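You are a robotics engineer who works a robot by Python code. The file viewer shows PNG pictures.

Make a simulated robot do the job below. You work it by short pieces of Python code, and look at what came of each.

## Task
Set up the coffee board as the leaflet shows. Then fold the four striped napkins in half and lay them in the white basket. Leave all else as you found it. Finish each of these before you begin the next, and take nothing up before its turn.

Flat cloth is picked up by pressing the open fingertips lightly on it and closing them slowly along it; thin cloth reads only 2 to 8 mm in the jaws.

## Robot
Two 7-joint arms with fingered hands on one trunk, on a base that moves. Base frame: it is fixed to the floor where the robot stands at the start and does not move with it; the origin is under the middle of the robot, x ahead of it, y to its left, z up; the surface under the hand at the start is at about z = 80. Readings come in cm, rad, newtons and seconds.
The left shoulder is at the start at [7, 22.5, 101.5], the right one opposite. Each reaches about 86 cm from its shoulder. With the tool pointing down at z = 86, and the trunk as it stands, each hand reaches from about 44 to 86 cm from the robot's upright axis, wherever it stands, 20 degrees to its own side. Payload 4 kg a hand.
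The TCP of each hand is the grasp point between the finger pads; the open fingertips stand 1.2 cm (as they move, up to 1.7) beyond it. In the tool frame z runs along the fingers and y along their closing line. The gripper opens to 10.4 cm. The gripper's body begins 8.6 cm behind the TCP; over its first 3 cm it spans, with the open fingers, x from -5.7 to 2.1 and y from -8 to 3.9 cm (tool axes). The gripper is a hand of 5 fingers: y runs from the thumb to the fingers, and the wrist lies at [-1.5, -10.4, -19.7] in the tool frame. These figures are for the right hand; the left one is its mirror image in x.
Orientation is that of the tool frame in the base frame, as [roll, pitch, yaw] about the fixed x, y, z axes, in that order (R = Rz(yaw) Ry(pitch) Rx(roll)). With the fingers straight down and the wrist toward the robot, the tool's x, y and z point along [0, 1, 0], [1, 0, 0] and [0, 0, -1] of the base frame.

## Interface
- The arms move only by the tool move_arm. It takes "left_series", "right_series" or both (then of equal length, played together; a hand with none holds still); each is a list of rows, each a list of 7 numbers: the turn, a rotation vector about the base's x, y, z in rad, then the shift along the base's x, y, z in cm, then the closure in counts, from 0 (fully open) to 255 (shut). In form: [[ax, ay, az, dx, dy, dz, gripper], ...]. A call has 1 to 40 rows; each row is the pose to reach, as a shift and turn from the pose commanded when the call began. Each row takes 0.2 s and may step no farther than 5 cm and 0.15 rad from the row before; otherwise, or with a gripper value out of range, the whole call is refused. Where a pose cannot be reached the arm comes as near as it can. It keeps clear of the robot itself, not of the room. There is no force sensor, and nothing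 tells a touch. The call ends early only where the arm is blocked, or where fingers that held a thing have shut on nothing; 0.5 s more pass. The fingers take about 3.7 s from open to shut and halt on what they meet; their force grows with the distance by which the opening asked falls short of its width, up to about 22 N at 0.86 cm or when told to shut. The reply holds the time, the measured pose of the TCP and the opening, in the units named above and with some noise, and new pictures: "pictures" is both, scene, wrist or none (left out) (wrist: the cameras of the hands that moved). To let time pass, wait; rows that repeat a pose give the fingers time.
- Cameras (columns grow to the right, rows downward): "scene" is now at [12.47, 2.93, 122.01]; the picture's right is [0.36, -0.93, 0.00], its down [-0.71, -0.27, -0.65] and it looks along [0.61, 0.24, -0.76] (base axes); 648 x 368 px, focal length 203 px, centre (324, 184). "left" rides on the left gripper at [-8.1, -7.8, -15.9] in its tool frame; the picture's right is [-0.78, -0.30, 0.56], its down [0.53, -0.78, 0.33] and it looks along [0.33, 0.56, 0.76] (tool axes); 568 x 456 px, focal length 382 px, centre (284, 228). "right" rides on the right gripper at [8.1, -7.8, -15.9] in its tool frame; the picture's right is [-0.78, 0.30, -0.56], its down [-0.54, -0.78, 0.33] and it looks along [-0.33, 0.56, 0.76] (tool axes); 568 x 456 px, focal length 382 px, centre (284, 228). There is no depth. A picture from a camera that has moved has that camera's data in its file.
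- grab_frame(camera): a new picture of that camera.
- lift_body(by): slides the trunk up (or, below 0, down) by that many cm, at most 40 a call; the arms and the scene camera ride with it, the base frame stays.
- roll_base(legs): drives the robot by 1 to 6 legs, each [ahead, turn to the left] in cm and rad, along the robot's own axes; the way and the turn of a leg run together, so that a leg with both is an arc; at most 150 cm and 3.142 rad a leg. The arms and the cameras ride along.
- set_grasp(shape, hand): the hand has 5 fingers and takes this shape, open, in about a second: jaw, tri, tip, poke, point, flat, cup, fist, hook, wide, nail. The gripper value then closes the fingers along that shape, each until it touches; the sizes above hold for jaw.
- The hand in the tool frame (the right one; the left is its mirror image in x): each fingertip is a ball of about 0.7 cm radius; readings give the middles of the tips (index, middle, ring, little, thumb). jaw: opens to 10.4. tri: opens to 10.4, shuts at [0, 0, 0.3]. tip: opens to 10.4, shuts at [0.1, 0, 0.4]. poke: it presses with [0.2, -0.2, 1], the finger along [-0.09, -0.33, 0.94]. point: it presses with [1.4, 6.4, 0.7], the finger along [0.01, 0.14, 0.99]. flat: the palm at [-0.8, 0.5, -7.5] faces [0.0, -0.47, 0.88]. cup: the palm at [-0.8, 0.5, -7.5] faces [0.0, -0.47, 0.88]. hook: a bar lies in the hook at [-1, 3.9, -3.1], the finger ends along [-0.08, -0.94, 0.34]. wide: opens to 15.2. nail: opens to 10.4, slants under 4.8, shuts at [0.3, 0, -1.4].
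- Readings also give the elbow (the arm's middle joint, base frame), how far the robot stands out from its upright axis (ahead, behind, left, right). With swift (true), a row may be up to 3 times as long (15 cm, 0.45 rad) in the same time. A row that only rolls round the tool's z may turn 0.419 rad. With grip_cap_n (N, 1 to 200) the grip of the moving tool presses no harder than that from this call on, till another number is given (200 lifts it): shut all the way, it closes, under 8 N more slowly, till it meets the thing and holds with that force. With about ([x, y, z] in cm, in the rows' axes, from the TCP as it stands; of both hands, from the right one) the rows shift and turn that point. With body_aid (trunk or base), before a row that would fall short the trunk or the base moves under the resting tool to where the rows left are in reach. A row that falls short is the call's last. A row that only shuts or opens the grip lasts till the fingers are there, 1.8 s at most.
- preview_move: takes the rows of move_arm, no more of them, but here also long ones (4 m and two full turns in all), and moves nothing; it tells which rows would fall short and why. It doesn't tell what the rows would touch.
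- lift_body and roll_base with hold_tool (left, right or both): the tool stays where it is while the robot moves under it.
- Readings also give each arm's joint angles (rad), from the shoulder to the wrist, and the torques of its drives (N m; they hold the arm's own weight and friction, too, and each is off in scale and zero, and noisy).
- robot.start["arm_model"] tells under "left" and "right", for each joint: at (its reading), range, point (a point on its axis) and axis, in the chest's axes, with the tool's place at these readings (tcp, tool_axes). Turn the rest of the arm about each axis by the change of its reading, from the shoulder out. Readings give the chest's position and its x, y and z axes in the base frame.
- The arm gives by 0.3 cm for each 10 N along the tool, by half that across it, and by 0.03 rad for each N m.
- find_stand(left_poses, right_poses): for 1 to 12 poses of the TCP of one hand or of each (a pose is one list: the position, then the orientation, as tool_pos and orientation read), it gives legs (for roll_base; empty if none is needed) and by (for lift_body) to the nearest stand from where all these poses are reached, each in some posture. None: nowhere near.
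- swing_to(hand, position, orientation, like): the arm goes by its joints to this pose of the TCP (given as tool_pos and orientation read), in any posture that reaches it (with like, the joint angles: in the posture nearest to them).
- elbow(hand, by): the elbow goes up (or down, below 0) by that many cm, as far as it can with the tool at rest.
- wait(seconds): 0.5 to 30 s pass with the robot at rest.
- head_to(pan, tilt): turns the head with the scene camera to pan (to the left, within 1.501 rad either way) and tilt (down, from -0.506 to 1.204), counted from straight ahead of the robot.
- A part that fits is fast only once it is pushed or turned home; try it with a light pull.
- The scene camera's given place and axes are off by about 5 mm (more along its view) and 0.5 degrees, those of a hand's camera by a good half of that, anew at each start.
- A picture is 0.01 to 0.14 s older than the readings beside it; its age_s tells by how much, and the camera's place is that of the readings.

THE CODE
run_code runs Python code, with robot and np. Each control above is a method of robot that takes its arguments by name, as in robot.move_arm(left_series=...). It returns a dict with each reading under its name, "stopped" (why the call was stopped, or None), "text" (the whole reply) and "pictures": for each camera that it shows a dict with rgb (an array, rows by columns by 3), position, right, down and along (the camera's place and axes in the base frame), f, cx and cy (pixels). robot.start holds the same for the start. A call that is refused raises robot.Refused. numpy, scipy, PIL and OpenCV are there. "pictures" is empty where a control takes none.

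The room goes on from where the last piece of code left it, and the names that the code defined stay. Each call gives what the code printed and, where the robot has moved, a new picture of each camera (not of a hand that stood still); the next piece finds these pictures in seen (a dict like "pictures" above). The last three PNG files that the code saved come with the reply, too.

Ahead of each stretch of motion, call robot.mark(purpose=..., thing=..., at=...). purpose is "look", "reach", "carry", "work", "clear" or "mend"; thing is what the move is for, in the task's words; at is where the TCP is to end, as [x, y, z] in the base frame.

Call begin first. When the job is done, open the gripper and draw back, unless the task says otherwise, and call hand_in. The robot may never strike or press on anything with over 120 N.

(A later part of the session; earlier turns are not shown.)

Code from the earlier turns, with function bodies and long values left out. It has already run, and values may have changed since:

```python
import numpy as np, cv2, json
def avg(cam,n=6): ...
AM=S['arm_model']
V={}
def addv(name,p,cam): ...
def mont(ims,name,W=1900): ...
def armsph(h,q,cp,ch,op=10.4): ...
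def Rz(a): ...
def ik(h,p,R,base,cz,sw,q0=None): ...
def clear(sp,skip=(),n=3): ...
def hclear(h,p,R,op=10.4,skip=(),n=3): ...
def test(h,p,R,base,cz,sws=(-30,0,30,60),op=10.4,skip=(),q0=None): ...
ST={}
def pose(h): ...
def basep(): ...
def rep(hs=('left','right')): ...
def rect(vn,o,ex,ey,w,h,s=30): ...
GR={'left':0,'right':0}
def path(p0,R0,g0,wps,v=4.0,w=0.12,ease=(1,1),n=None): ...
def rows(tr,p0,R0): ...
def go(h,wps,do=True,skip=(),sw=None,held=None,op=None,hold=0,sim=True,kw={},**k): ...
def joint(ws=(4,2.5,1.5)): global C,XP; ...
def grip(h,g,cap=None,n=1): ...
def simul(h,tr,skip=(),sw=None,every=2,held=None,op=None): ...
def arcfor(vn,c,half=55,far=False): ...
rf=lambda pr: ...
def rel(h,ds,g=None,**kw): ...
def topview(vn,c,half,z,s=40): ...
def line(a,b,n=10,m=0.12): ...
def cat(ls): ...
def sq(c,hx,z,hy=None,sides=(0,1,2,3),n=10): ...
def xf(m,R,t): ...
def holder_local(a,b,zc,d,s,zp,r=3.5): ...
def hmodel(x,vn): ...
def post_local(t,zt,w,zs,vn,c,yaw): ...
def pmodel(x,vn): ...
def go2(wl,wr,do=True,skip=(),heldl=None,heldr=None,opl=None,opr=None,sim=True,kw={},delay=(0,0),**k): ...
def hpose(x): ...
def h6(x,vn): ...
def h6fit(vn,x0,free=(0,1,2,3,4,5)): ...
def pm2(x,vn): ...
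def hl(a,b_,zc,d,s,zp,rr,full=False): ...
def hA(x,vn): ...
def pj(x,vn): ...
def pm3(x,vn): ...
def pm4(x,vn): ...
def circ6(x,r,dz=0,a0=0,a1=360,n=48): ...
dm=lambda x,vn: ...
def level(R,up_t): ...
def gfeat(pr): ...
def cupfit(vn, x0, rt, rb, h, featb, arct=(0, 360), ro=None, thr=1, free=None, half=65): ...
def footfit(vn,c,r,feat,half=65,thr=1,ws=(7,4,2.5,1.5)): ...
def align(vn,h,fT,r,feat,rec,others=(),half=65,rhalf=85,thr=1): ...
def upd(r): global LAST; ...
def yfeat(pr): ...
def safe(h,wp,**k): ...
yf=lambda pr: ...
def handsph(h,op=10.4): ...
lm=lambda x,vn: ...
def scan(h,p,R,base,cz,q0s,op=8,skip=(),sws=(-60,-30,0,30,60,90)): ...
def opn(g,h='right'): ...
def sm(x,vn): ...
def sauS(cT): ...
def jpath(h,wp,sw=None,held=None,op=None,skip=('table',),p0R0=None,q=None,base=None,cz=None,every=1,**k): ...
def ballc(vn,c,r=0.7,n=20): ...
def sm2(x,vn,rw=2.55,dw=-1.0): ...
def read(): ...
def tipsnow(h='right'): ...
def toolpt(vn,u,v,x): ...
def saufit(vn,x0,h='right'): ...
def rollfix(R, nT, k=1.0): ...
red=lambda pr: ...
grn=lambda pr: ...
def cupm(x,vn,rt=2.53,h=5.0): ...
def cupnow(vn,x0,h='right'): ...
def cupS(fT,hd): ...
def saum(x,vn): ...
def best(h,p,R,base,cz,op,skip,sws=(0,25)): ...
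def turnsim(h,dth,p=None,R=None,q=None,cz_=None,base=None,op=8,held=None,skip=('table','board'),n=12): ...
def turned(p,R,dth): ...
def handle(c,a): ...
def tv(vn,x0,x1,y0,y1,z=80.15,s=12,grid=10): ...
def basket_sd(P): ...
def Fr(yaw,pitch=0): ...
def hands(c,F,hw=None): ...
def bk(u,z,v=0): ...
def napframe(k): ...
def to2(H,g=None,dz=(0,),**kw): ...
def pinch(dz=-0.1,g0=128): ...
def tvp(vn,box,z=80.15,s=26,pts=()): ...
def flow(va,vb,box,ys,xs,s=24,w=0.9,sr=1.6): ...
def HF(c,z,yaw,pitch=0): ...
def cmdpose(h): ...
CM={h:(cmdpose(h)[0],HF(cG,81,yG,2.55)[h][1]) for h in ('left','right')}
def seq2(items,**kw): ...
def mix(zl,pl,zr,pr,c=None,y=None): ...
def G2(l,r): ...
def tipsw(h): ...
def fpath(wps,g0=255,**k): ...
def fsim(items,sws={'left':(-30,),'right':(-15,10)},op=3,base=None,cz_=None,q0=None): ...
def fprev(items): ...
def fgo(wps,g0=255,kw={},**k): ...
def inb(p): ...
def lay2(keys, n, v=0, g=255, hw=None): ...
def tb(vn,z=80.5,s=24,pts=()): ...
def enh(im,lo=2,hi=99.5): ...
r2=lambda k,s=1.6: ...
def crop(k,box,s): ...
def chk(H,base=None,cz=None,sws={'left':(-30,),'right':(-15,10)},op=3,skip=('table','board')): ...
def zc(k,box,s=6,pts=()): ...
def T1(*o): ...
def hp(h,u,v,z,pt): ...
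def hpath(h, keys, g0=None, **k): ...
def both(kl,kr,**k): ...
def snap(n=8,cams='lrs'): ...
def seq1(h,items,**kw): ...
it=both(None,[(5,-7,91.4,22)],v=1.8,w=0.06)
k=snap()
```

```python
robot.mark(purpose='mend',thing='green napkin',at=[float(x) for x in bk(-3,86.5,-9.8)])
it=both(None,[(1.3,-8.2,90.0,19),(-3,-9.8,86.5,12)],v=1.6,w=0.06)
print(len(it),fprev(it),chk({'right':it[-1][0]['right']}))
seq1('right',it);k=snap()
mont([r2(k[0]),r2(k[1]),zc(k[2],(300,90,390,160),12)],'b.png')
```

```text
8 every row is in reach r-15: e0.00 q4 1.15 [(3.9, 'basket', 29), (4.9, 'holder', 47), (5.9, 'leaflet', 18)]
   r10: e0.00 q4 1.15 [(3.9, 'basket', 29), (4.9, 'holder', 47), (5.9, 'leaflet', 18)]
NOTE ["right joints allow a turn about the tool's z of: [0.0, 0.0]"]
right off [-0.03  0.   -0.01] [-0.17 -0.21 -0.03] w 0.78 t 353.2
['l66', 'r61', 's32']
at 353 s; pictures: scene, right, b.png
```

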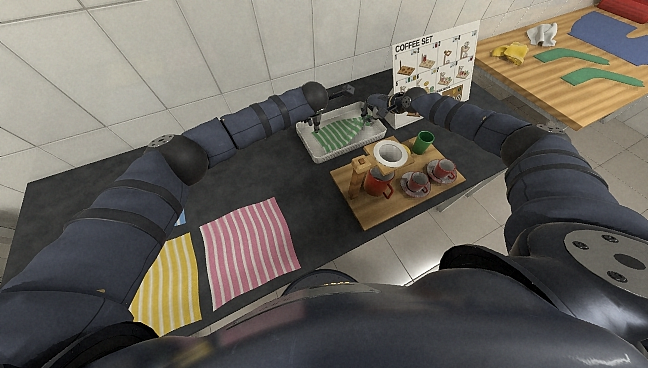

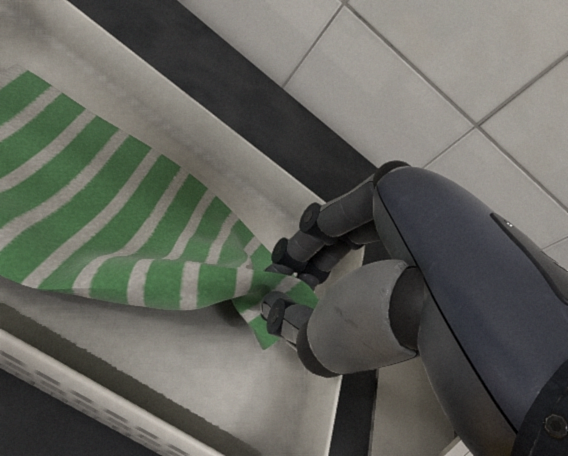

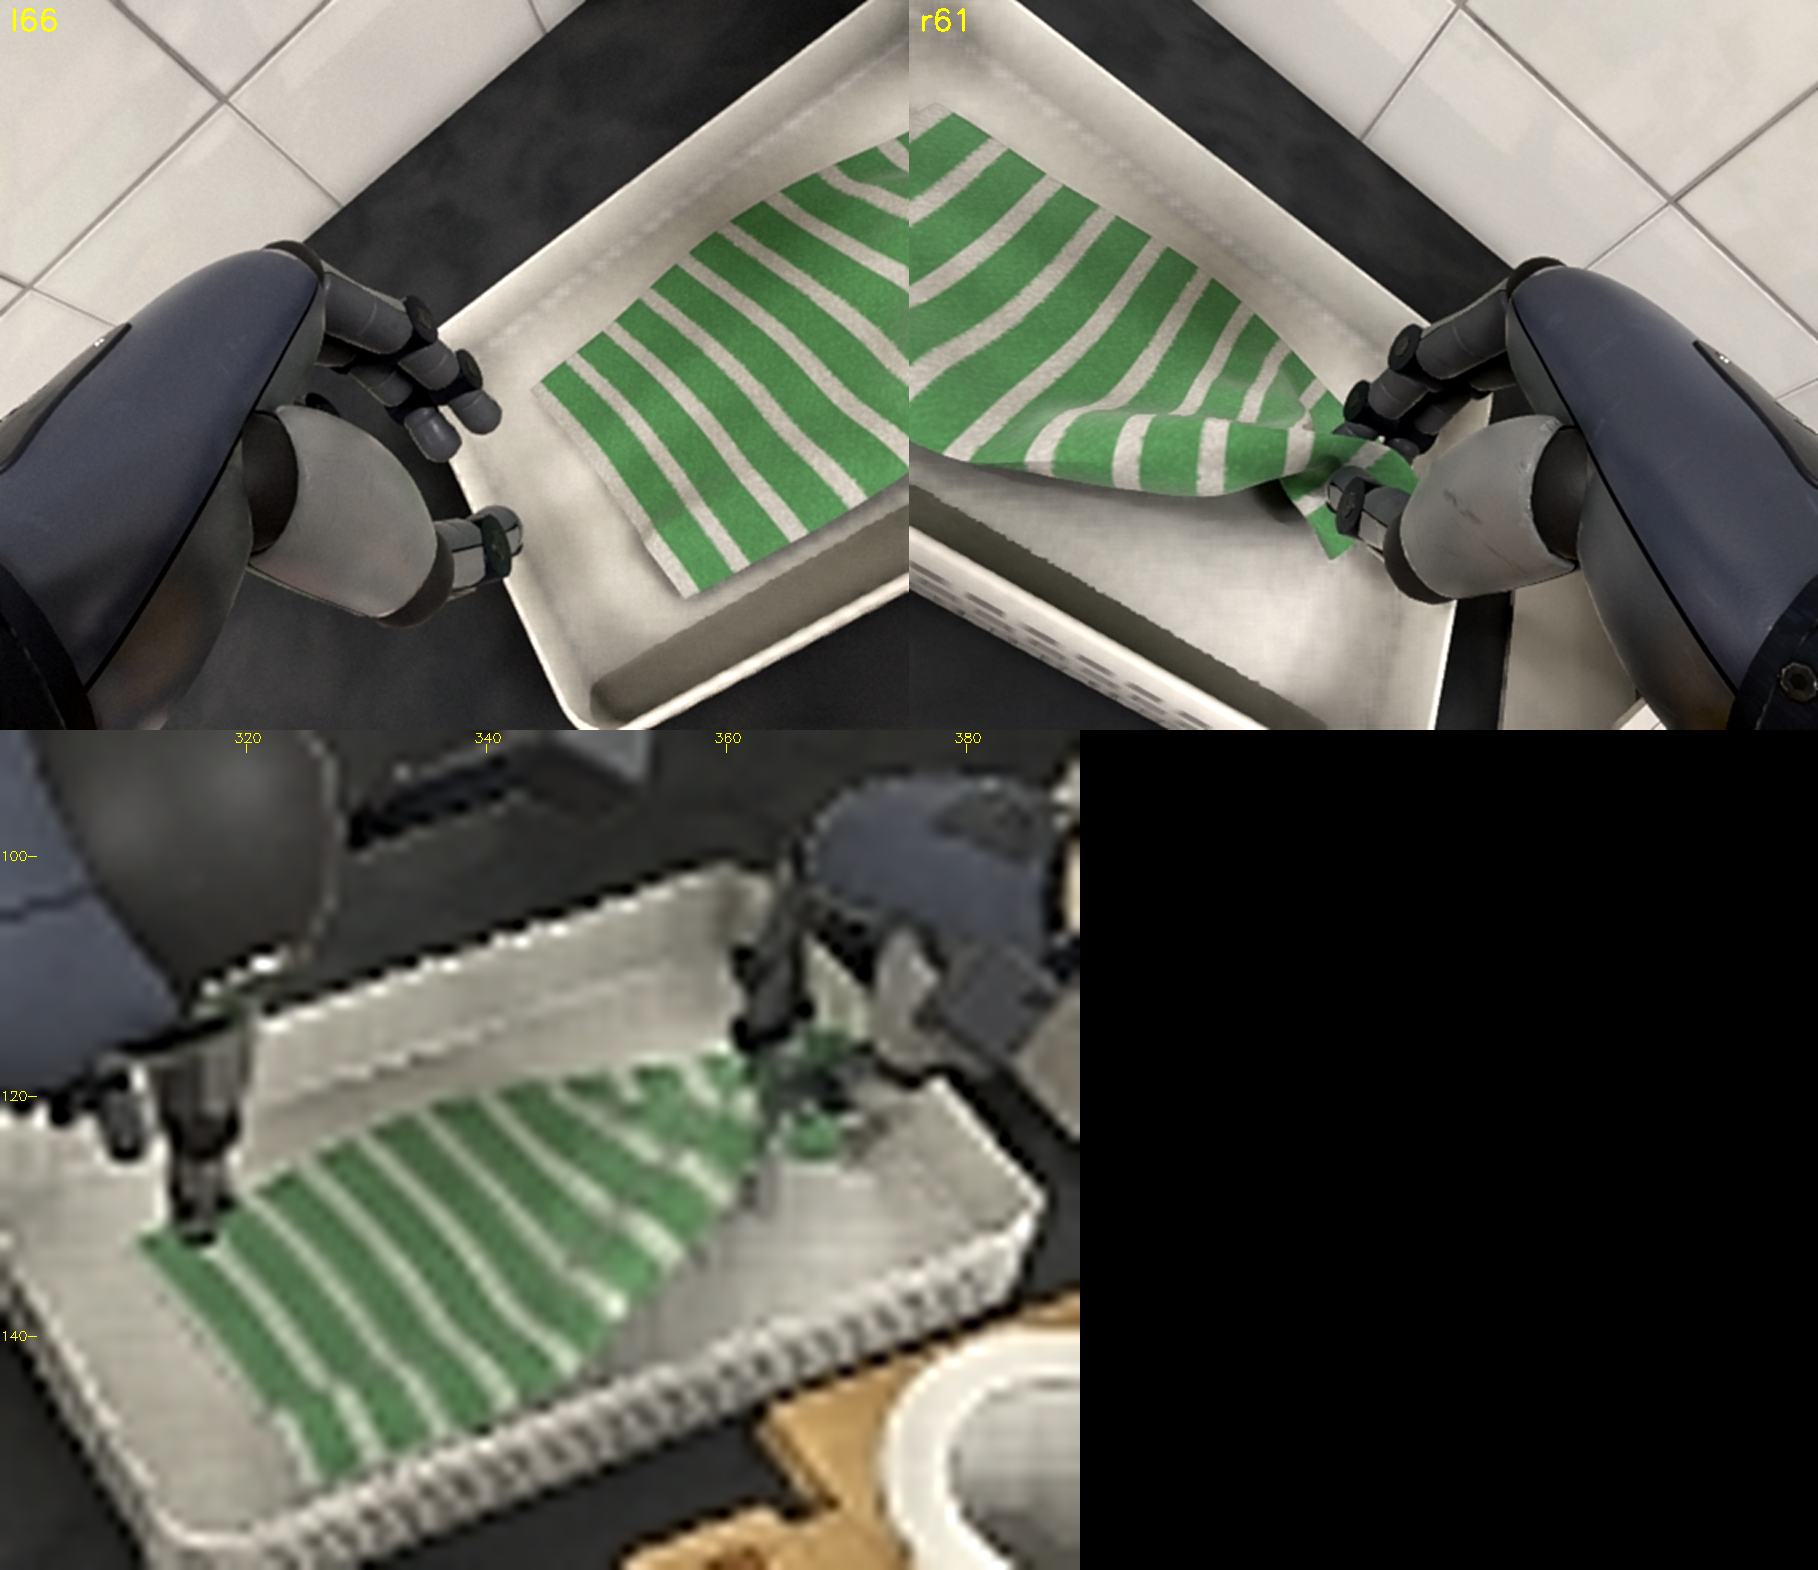

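```python
robot.mark(purpose='mend',thing='green napkin',at=[float(x) for x in bk(-5.2,84.3,-10.2)])
it=both(None,[(-5.2,-10.2,84.3,6)],v=1.3,w=0.05)
print(len(it),fprev(it),chk({'right':it[-1][0]['right']},op=2.3))
it+=[(it[-1][0],{'left':200,'right':200})]
seq1('right',it);k=snap()
mont([r2(k[0]),r2(k[1]),zc(k[2],(300,90,390,160),12)],'b.png')
```

```text
5 every row is in reach r-15: e0.00 q4 1.13 [(1.3, 'basket', 29), (4.2, 'holder', 47), (5.6, 'leaflet', 18)]
   r10: e0.00 q4 1.13 [(1.3, 'basket', 29), (4.2, 'holder', 47), (5.6, 'leaflet', 18)]
NOTE ["right joints allow a turn about the tool's z of: [0.0, 0.0]"]
right off [-0.03  0.07 -0.06] [-0.2  -0.4   0.03] w 2.14 t 355.2
['l67', 'r62', 's33']
at 355 s; pictures: scene, right, b.png
```

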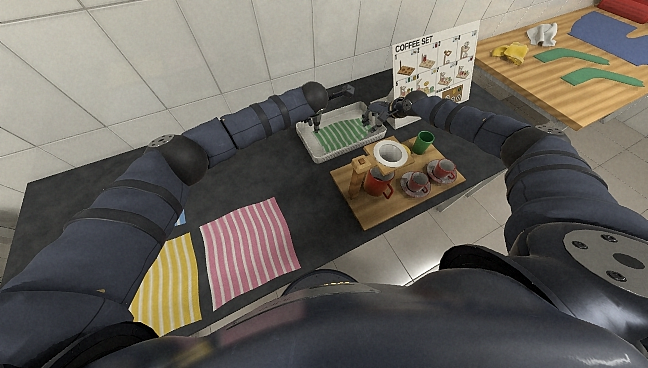

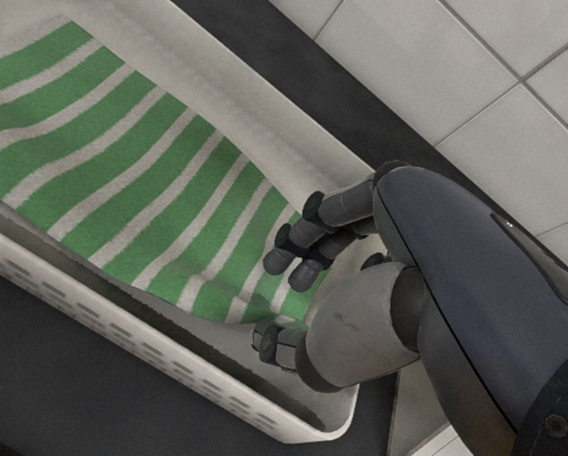

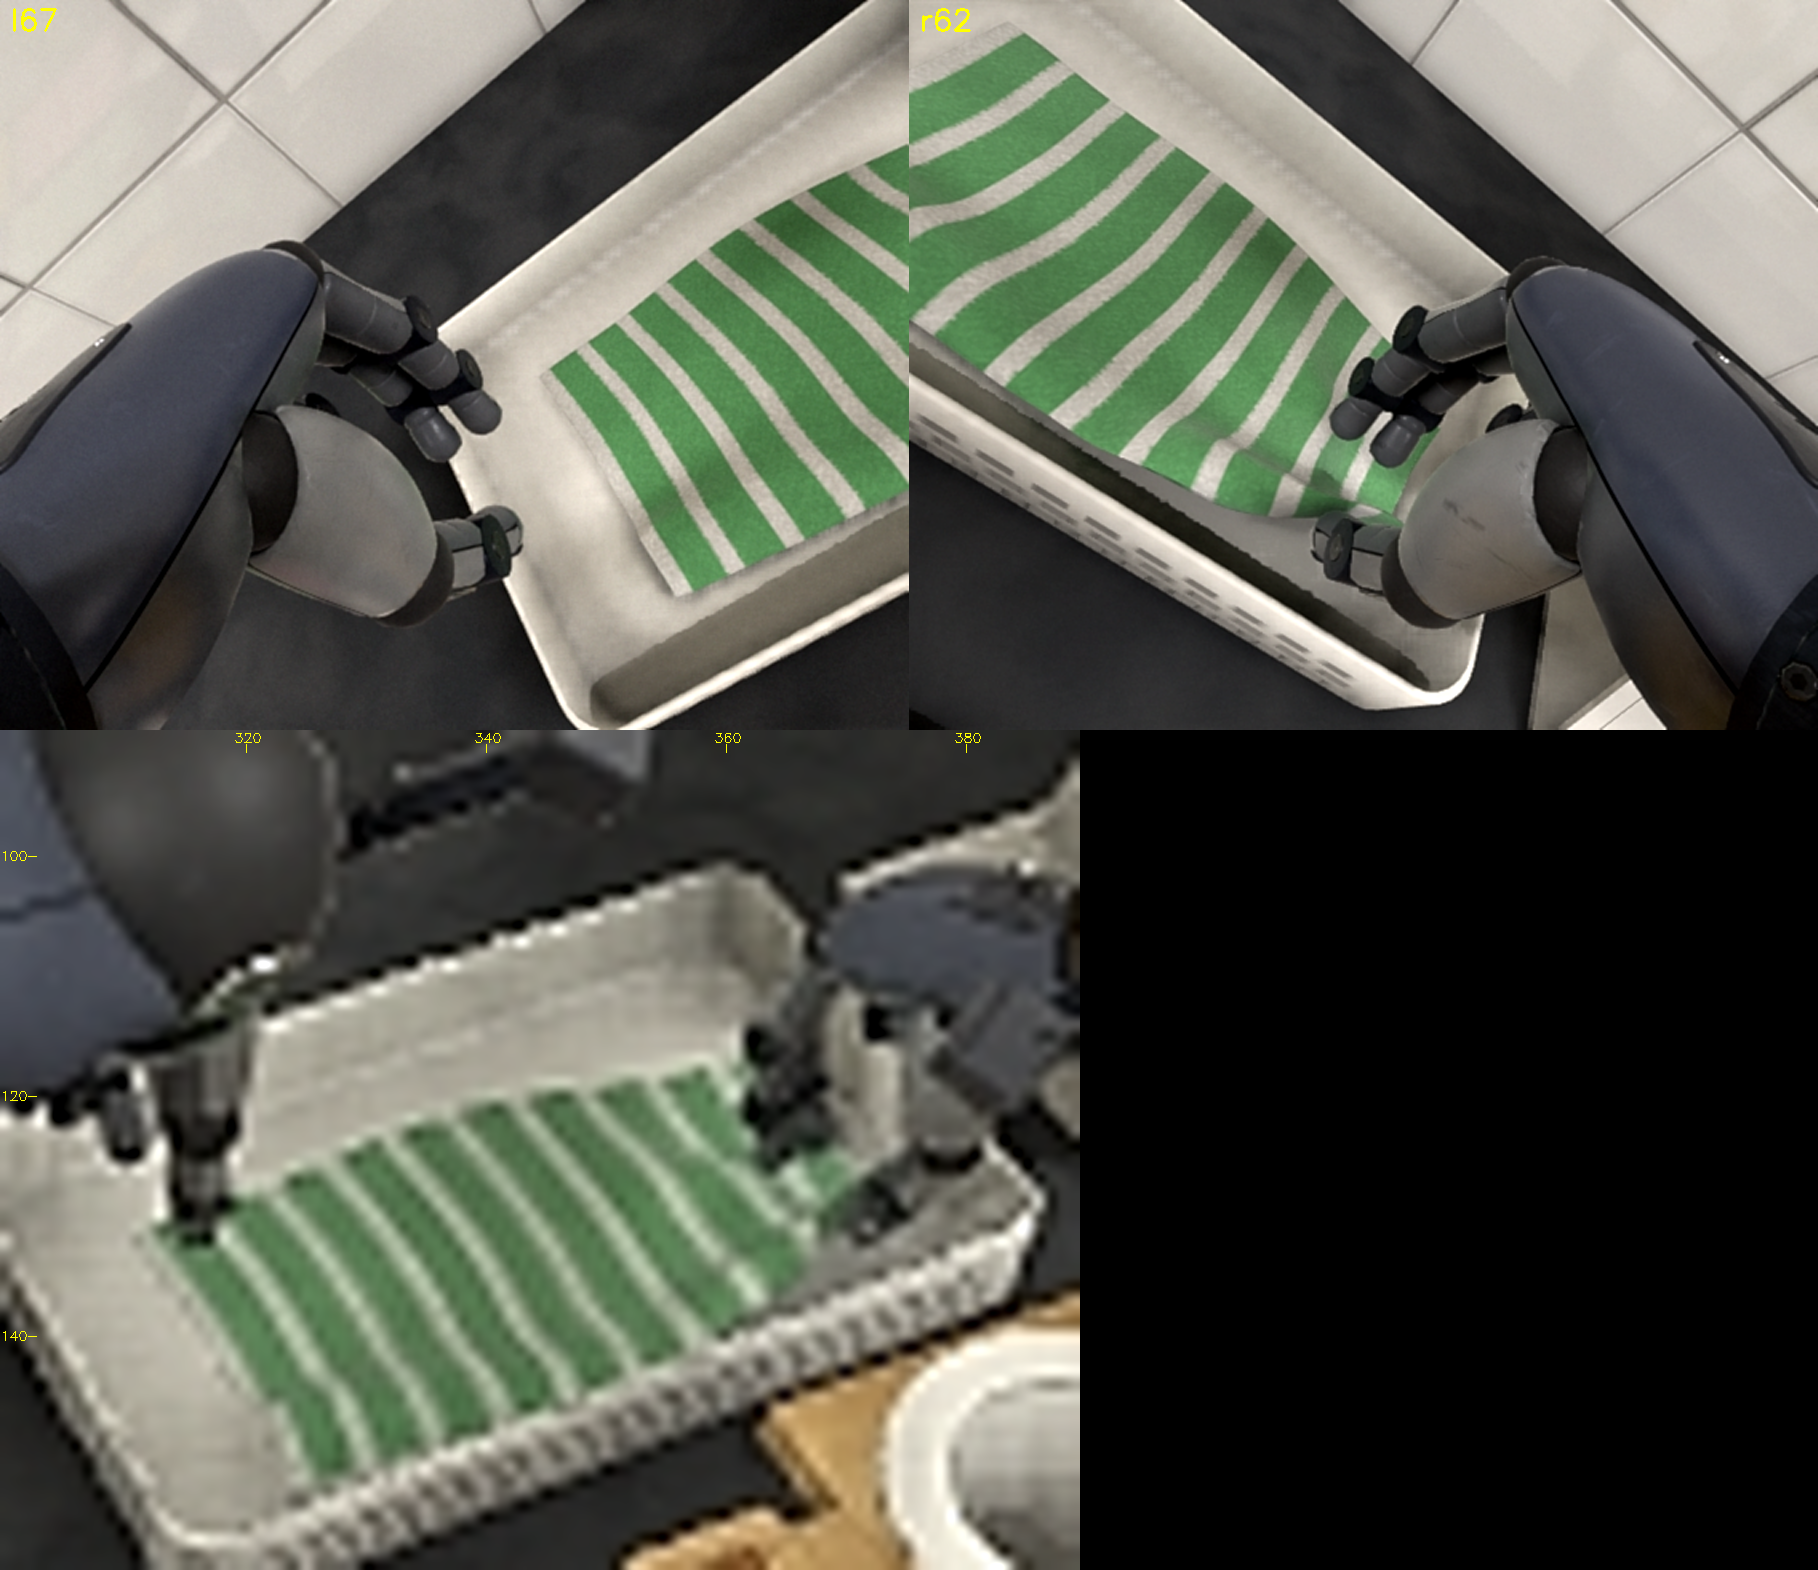

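```python
robot.mark(purpose='clear',thing='green napkin',at=[float(x) for x in bk(-4,91,-10)])
it=both(None,[(-5.4,-10.2,87,4),(-4,-10,91,0)],v=2.5,w=0.06)
seq1('right',it);k=snap(12)
mont([tb(k[0]),tb(k[1]),zc(k[1],(110,170,330,400),4),zc(k[2],(300,100,390,160),10)],'b.png')
```

```text
NOTE ["right joints allow a turn about the tool's z of: [2.094, -0.698]"]
right off [-0.05 -0.01 -0.01] [-0.09 -0.23 -0.05] w 2.16 t 356.6
['l68', 'r63', 's34']
at 357 s; pictures: scene, right, b.png
```

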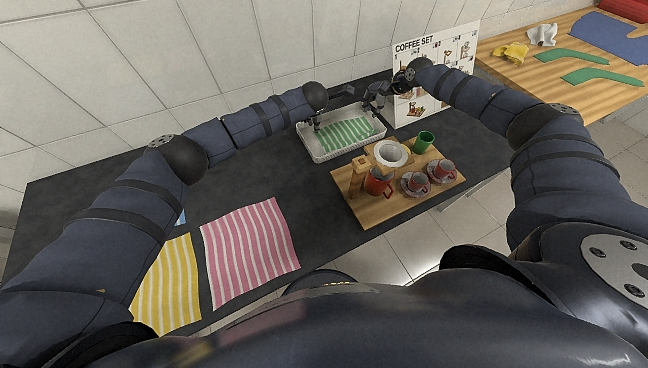

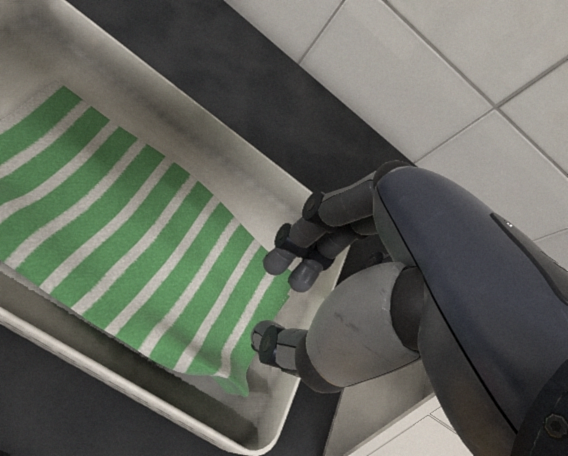

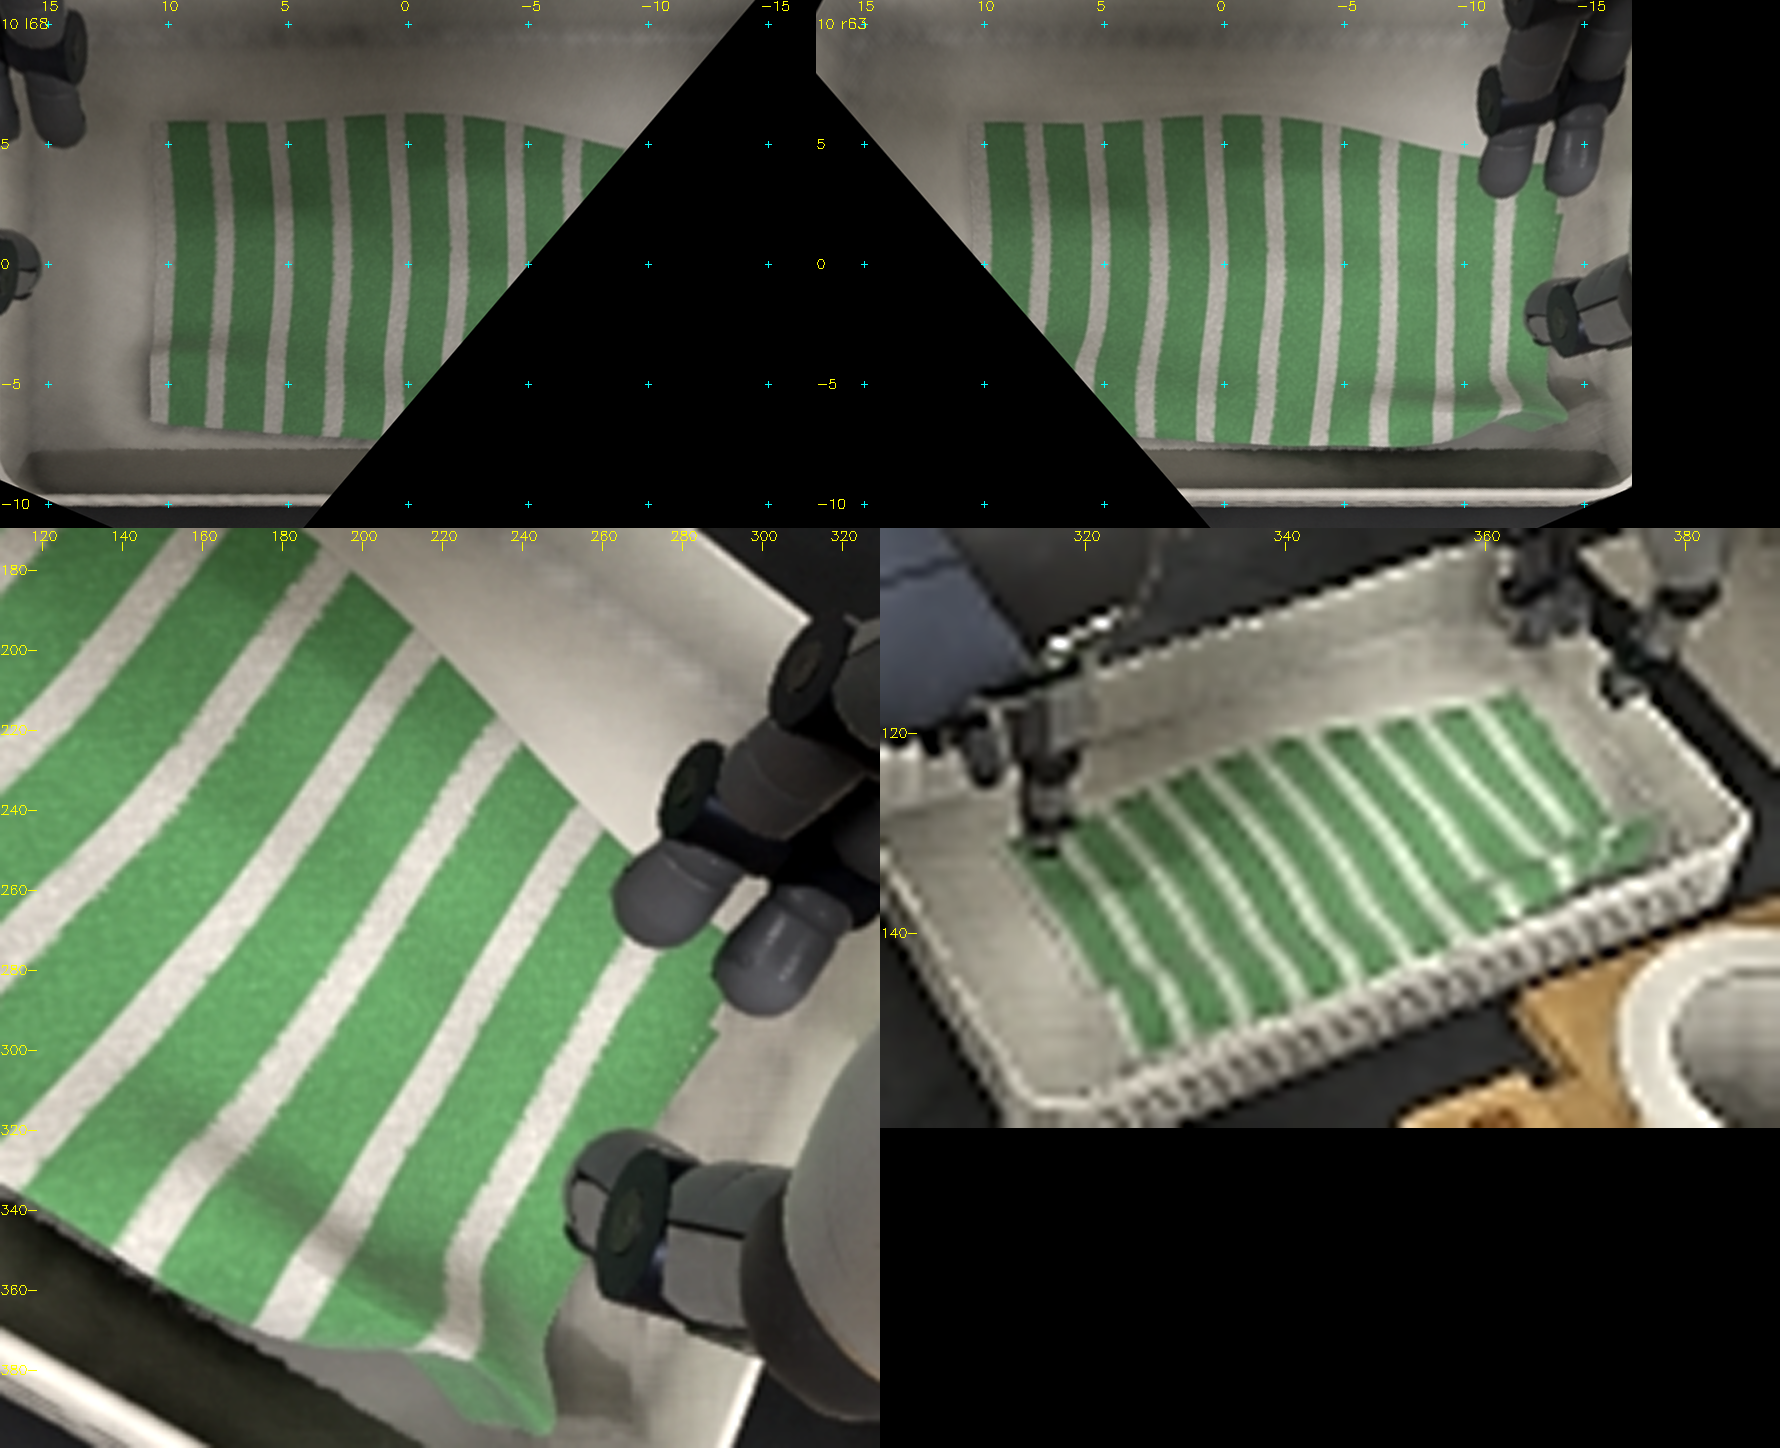

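```python
b_,c_=basep()
def chk2(H,th,cz,op=8.5,sws={'left':(-30,),'right':(-15,-30)}):
    b=(b_[0],b_[1],th);o=[]
    for h in H:
        for sw in sws[h]:
            q,e,s=ik(h,*H[h],b,cz,sw,np.array(ST[h+'_joint angles']))
            rg=np.array(AM[h]['range']);m=np.minimum(q-rg[:,0],rg[:,1]-q)
            c=clear(armsph(h,q,[b[0],b[1],cz],th,op),('table','board'),1)[0]
            o.append(f"{h[0]}{sw}({s:.0f}) e{e:.1f} q4 {q[3]:.2f} m{m.min():.2f}j{m.argmin()} {c[0]}{c[1]}")
    return ' | '.join(o)
for k,ths in [('pink',(-0.155,0.1,0.35)),('blue',(0.2,0.35,0.5)),('yellow',(0.2,0.35,0.5,0.65))]:
    c,y=napframe(k);print(k,c,y)
    for cz in (124,130,136):
        for th in ths: print('  ',cz,th,chk2(hands(c,Fr(y),10.2),th,cz))
```

```text
pink [34.2  68.32 81.2 ] 0.08014921954017984
   124 -0.155 l-30(-30) e0.0 q4 2.41 m0.10j3 36.6holder | r-15(-15) e0.0 q4 2.01 m0.51j3 1.0dripB | r-30(-30) e0.0 q4 2.01 m0.51j3 1.6holder
   124 0.1 l-30(-30) e0.0 q4 2.32 m0.19j3 36.6holder | r-15(-15) e0.0 q4 2.15 m0.36j3 -1.1holder | r-30(-30) e0.0 q4 2.15 m0.36j3 -3.5holder
   124 0.35 l-30(-30) e0.0 q4 2.19 m0.32j3 36.6holder | r-15(-15) e0.0 q4 2.28 m0.23j3 -1.7post | r-30(-30) e0.0 q4 2.28 m0.23j3 -4.0holder
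   130 -0.155 l-30(-30) e0.0 q4 2.22 m0.29j3 36.6holder | r-15(-15) e0.0 q4 1.85 m0.57j2 4.4holder | r-30(-30) e0.0 q4 1.85 m0.64j1 4.5holder
   130 0.1 l-30(-30) e0.0 q4 2.14 m0.37j3 36.6holder | r-15(-15) e0.0 q4 1.98 m0.53j3 1.7holder | r-30(-30) e0.0 q4 1.98 m0.53j3 1.1dripB
   130 0.35 l-30(-30) e0.0 q4 2.02 m0.49j3 36.6holder | r-15(-15) e0.0 q4 2.11 m0.41j3 1.1holder | r-30(-30) e0.0 q4 2.11 m0.41j3 -0.2holder
   136 -0.155 l-30(-30) e0.0 q4 2.02 m0.45j0 36.6holder | r-15(-15) e0.0 q4 1.66 m0.52j2 6.8holder | r-30(-30) e0.0 q4 1.66 m0.61j1 7.5holder
   136 0.1 l-30(-30) e0.0 q4 1.94 m0.57j3 36.6holder | r-15(-15) e0.0 q4 1.79 m0.55j2 4.5holder | r-30(-30) e0.0 q4 1.79 m0.72j3 4.9holder
   136 0.35 l-30(-30) e0.0 q4 1.83 m0.68j3 36.6holder | r-15(-15) e0.0 q4 1.91 m0.59j2 3.8holder | r-30(-30) e0.0 q4 1.91 m0.61j3 2.8holder
blue [60.3  99.17 81.2 ] 0.07585417968892605
   124 0.2 l-30(-30) e0.0 q4 0.68 m0.64j3 21.9wall | r-15(-17) e3.5 q4 0.51 m0.02j1 14.4holder | r-30(-19) e3.5 q4 0.51 m0.02j1 14.3holder
   124 0.35 l-30(-30) e0.1 q4 0.13 m0.09j3 22.0wall | r-15(-15) e0.2 q4 0.31 m0.02j1 17.3holder | r-30(-28) e0.2 q4 0.32 m0.02j1 17.0holder
   124 0.5 l-30(-30) e2.3 q4 0.13 m0.09j3 23.6wall | r-15(-15) e0.0 q4 0.76 m0.37j1 14.7holder | r-30(-30) e0.0 q4 0.76 m0.35j1 14.0holder
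   130 0.2 l-30(-30) e0.1 q4 0.13 m0.09j3 21.9wall | r-15(-19) e5.3 q4 0.43 m0.02j1 16.9holder | r-30(-21) e5.3 q4 0.43 m0.02j1 16.9holder
   130 0.35 l-30(-30) e2.0 q4 0.13 m0.09j3 23.3wall | r-15(-15) e2.1 q4 0.24 m0.02j1 20.3holder | r-30(-25) e2.1 q4 0.25 m0.02j1 20.2holder
   130 0.5 l-30(-30) e4.2 q4 0.12 m0.09j3 24.9wall | r-15(-15) e0.0 q4 0.42 m0.22j1 20.1holder | r-30(-30) e0.0 q4 0.42 m0.21j1 19.6holder
   136 0.2 l-30(-30) e2.4 q4 0.12 m0.09j3 23.4wall | r-15(-22) e7.6 q4 0.36 m0.02j1 19.6holder | r-30(-24) e7.6 q4 0.36 m0.02j1 19.5holder
   136 0.35 l-30(-30) e4.4 q4 0.12 m0.09j3 24.9wall | r-15(-16) e4.6 q4 0.18 m0.02j1 23.2holder | r-30(-27) e4.6 q4 0.18 m0.02j1 23.1holder
   136 0.5 l-30(-30) e6.6 q4 0.12 m0.09j3 26.6wall | r-15(-15) e2.0 q4 0.13 m0.09j3 23.5wall | r-30(-30) e2.0 q4 0.13 m0.09j3 23.5wall
yellow [31.47 96.19 81.2 ] 0.08198017750884978
   124 0.2 l-30(33) e0.1 q4 1.82 m0.02j2 51.0wall | r-15(-15) e0.0 q4 1.31 m0.02j1 13.4holder | r-30(-30) e0.0 q4 1.31 m0.06j1 11.7holder
   124 0.35 l-30(-30) e0.0 q4 1.76 m0.76j3 50.9wall | r-15(-15) e0.0 q4 1.43 m0.16j1 13.5holder | r-30(-30) e0.0 q4 1.43 m0.20j1 11.5holder
   124 0.5 l-30(-30) e0.0 q4 1.67 m0.84j3 50.9wall | r-15(-15) e0.0 q4 1.55 m0.31j1 14.3holder | r-30(-30) e0.0 q4 1.55 m0.29j5 12.0holder
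   124 0.65 l-30(-30) e0.0 q4 1.55 m0.96j3 50.9wall | r-15(-15) e0.0 q4 1.66 m0.28j5 15.5holder | r-30(-30) e0.0 q4 1.66 m0.22j5 13.1holder
   130 0.2 l-30(-30) e0.0 q4 1.66 m0.78j0 50.9wall | r-15(-22) e0.1 q4 1.15 m0.02j1 15.1holder | r-30(-30) e0.0 q4 1.14 m0.04j1 14.4holder
   130 0.35 l-30(-30) e0.0 q4 1.60 m0.91j3 50.9wall | r-15(-15) e0.0 q4 1.27 m0.14j1 16.5holder | r-30(-30) e0.0 q4 1.27 m0.18j1 13.9holder
   130 0.5 l-30(-30) e0.0 q4 1.51 m1.00j3 50.9wall | r-15(-15) e0.0 q4 1.39 m0.29j1 17.1holder | r-30(-30) e0.0 q4 1.39 m0.32j1 14.3holder
   130 0.65 l-30(-30) e0.0 q4 1.40 m1.09j1 50.9wall | r-15(-15) e0.0 q4 1.51 m0.41j5 18.4holder | r-30(-30) e0.0 q4 1.51 m0.36j5 15.3holder
   136 0.2 l-30(-30) e0.0 q4 1.47 m0.51j6 50.9wall | r-15(-38) e0.4 q4 0.93 m0.02j1 16.9holder | r-30(-43) e0.3 q4 0.93 m0.02j1 16.9holder
   136 0.35 l-30(-30) e0.0 q4 1.41 m1.08j0 50.9wall | r-15(-15) e0.0 q4 1.05 m0.09j1 19.7holder | r-30(-30) e0.0 q4 1.05 m0.13j1 17.2holder
   136 0.5 l-30(-30) e0.0 q4 1.32 m1.09j1 50.9wall | r-15(-15) e0.0 q4 1.18 m0.24j1 20.1holder | r-30(-30) e0.0 q4 1.18 m0.28j1 17.2holder
   136 0.65 l-30(-30) e0.0 q4 1.19 m1.00j1 50.9wall | r-15(-15) e0.0 q4 1.31 m0.39j1 21.2holder | r-30(-30) e0.0 q4 1.31 m0.42j1 17.7holder
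at 357 s; pictures: none, as the robot has not moved
```

```python
cP,yP=napframe('pink');HP=hands(cP,Fr(yP),10.2)
mont([tvp('s34',(16,52,50,86),pts=[HP['left'][0],HP['right'][0]])],'a.png')
for h in CM: print(h,CM[h][0])
CM0={h:(CM[h][0]+[0,0,11],CM[h][1]) for h in CM}
def two(wl,wr,start=None,g0=None,**k):
    start=start or CM;W={'left':wl,'right':wr};g0=g0 or GR
    n=max(len(path(*start[h],g0[h],W[h],**k)) for h in W);tr={h:path(*start[h],g0[h],W[h],n=n,**k) for h in W}
    return [({h:tr[h][i][:2] for h in W},{h:int(round(tr[h][i][2])) for h in W}) for i in range(n)]
Hm=hands([57,50,98],Fr(0.09,0),11);Hm2=hands([40,66,90],Fr(yP,0),10.5);He=hands(np.r_[cP[:2],84.0],Fr(yP,0.6),10.2)
it=two([(*Hm['left'],150),(*Hm2['left'],70),(*He['left'],55)],[(*Hm['right'],150),(*Hm2['right'],70),(*He['right'],55)],start=CM0,v=4.5)
fsim(it,cz_=135,op=8,sws={'left':(-30,),'right':(-15,-35,10)})
```

```text
left [62.81 36.19 92.  ]
right [63.57 13.65 91.  ]
left -30 n 16 err 0.0 q4 1.2 2.26 [(17.1, 'holder', 30, 0), (17.4, 'basket', 5, 2), (19.0, 'post', 29, 0)]
right -15 n 16 err 0.0 q4 1.18 1.87 [(7.2, 'holder', 56, 14), (7.5, 'post', 57, 15), (9.2, 'dripB', 59, 15), (9.8, 'leaflet', 18, 0)]
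right -35 n 16 err 0.0 q4 1.18 1.87 [(6.9, 'holder', 55, 10), (7.1, 'post', 55, 10), (8.6, 'dripB', 61, 14), (9.8, 'leaflet', 18, 0)]
right 10 n 16 err 0.0 q4 1.18 1.87 [(9.5, 'holder', 56, 15), (9.8, 'leaflet', 18, 0), (9.9, 'post', 56, 15), (12.4, 'basket', 11, 8)]
at 357 s; pictures: a.png
```

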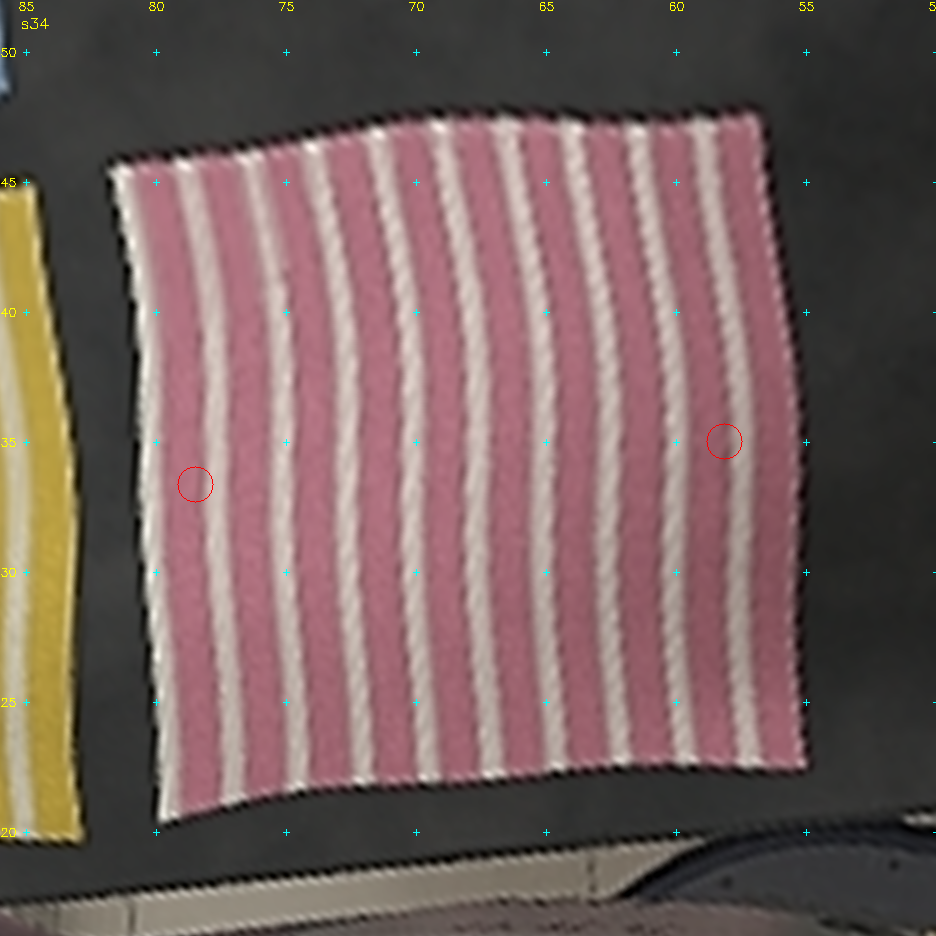

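```python
def inf(k):
    p=V[k];B=np.stack([p['right'],p['down'],p['along']],1);m=1 if p['cam']=='right' else -1
    Ct=np.array([[-0.78,0.30*m,-0.56*m],[-0.54*m,-0.78,0.33],[-0.33*m,0.56,0.76]]).T
    R=B@np.linalg.inv(Ct);t=np.array(p['position'])-R@[8.1*m,-7.8,-15.9];return t
r3=lambda k:cv2.putText(cv2.resize(enh(V[k]['rgb'][150:420,130:450],0.5,99.8),None,fx=1.45,fy=1.45,interpolation=cv2.INTER_CUBIC),k+' '+str(np.round(inf(k),1)),(10,20),0,0.6,(255,255,0),2)
mont([r3(k) for k in ['l47','l48','l49','l50','l51','l52','l53','l54','l55']],'a.png')
mont([r3(k) for k in ['r42','r43','r44','r45','r46','r47','r48','r49']],'b.png')
```

```text
at 357 s; pictures: a.png, b.png
```

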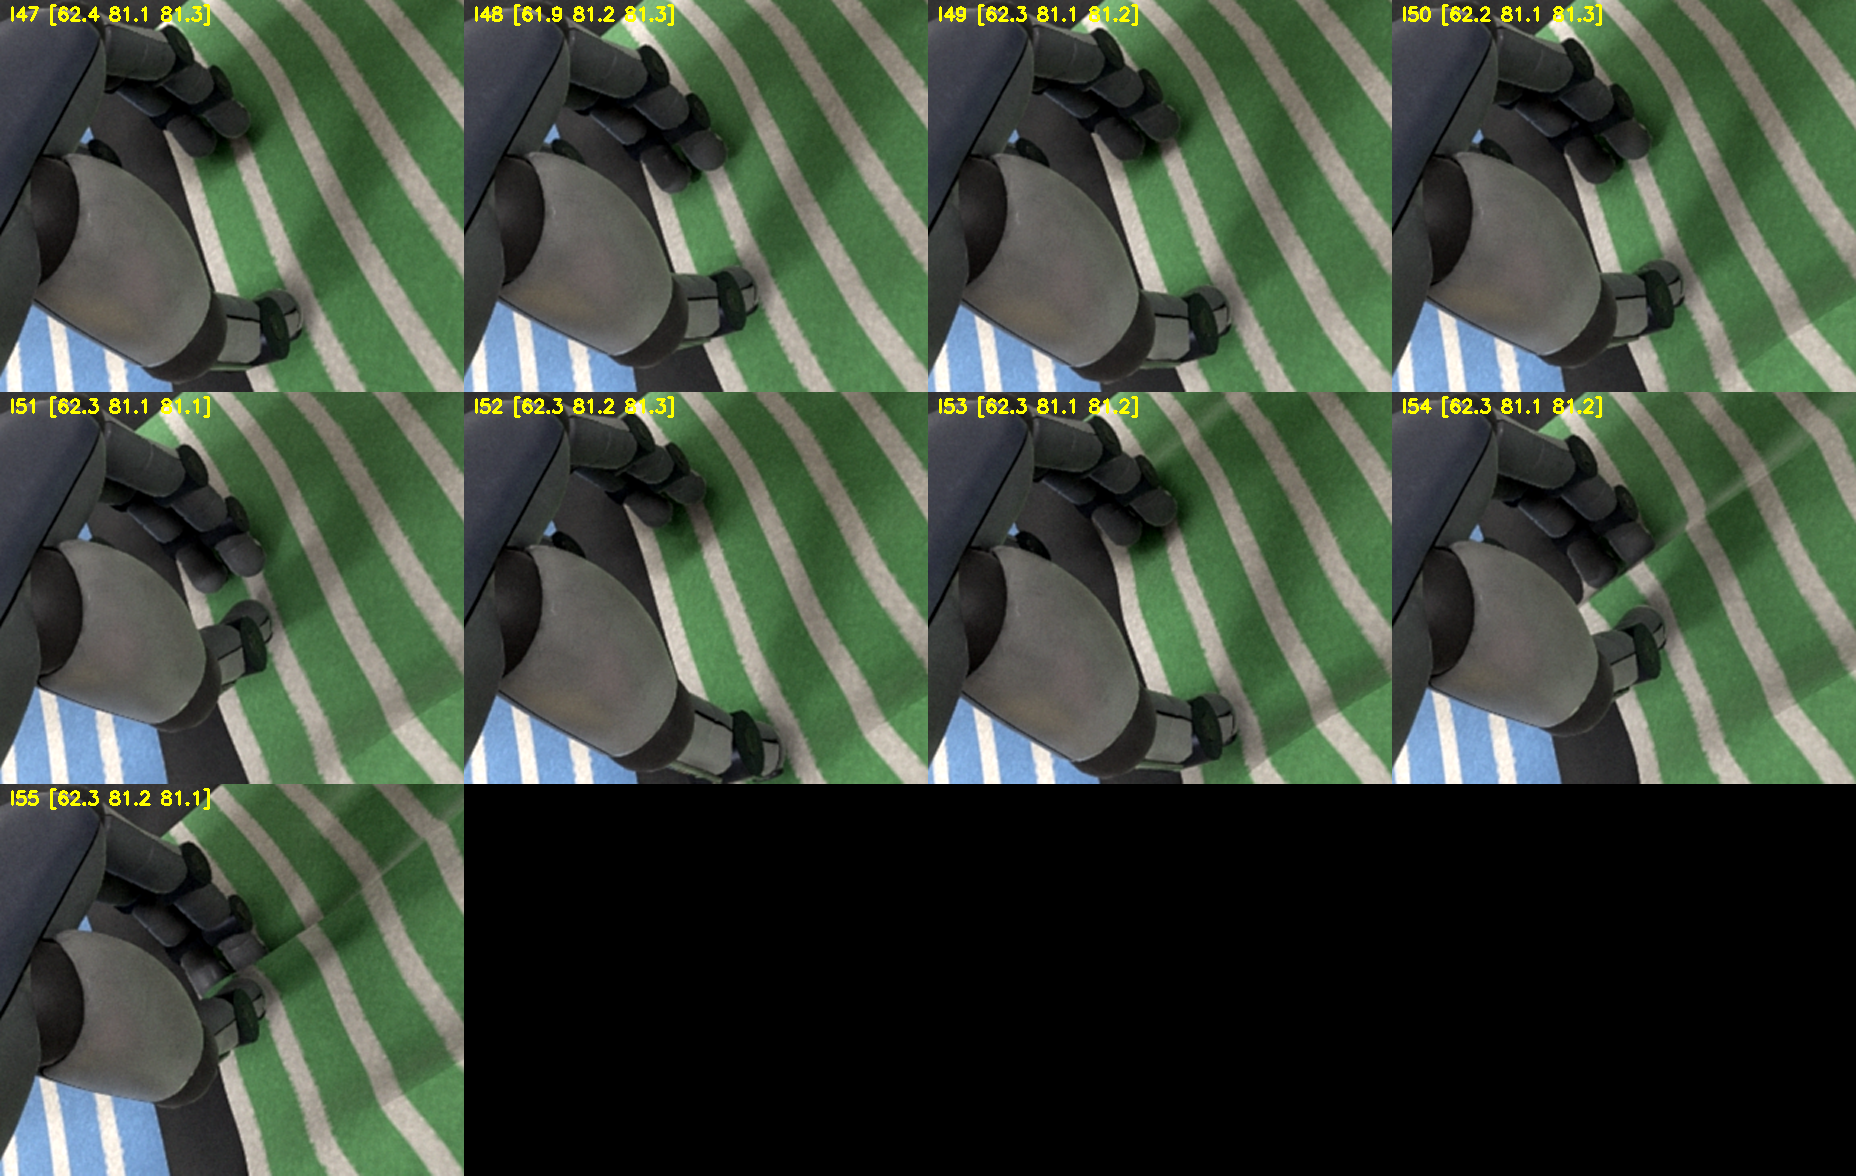

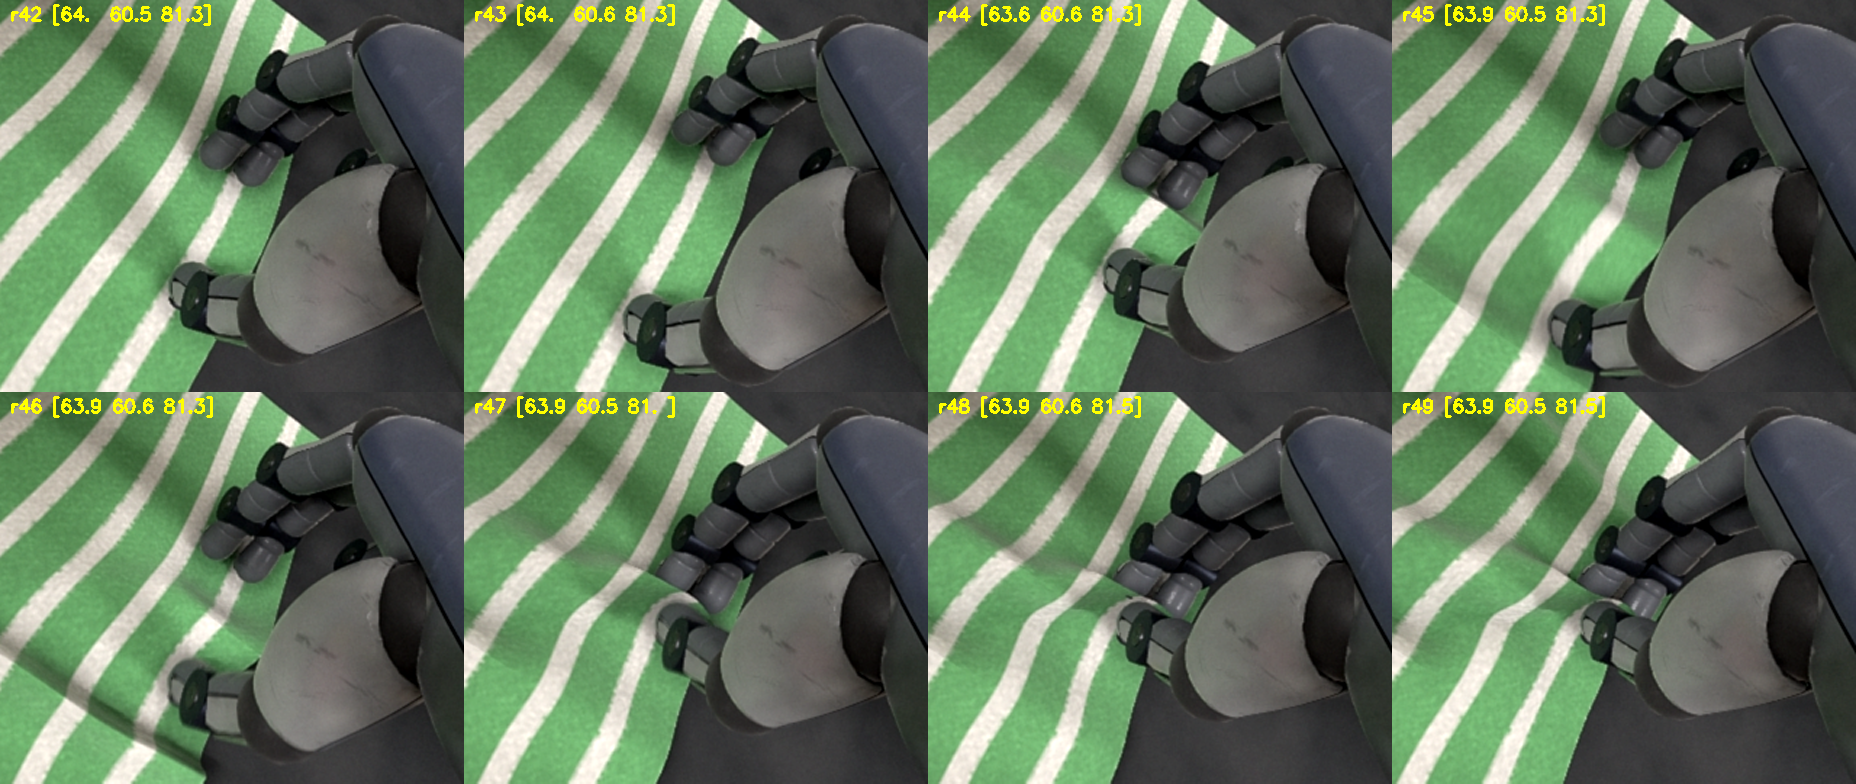

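```python
cP=np.r_[cP[:2]+Rz(yP)[:2,:2]@[-0.9,-0.35],81.2]
robot.mark(purpose='reach',thing='pink napkin',at=[float(x) for x in cP])
p0={h:pose(h)[0] for h in CM}
upd(robot.lift_body(by=11));
for h in CM: CM[h]=pose(h);print(h,CM[h][0]-p0[h])
print(basep())
Hm=hands([57,50,98],Fr(0.09,0),11);Hm2=hands([39,66,89.5],Fr(yP,0),10.5);He=hands(np.r_[cP[:2],83.5],Fr(yP,0.6),10.2)
it=two([(*Hm['left'],150),(*Hm2['left'],70),(*He['left'],55)],[(*Hm['right'],150),(*Hm2['right'],70),(*He['right'],55)],v=4.4)
t=fprev(it);print(len(it),t)
if 'every row is in reach' in t:
    seq2(it);k=snap()
    mont([r2(k[0]),r2(k[1])],'a.png')
    mont([tvp(x,(16,52,50,86),s=17,pts=[q for h in CM for q in tipsw(h)]) for x in k],'b.png')
```

```text
left [ 0.02  0.   10.88]
right [ 0.08  0.   10.89]
((1.29, 54.93, -0.1548238330424703), 134.91)
16 every row is in reach
NOTE ["left joints allow a turn about the tool's z of: [5.236, -1.92]", "right joints allow a turn about the tool's z of: [1.222, -2.967]"]
left off [-0.06  0.01  0.15] [-0.04  0.28  0.19] w 8.17 y [ 4.74  4.73 -4.89] z [83.27 83.19 83.37]
right off [-0.1   0.08  0.1 ] [-0.17  0.25 -0.01] w 8.33 y [ 4.76  4.67 -4.84] z [83.3  83.14 83.25]
t 362.7 elb [23.1, 22.3, 109.2]
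['l69', 'r64', 's35']
at 363 s; pictures: scene, right, left, a.png, b.png
```

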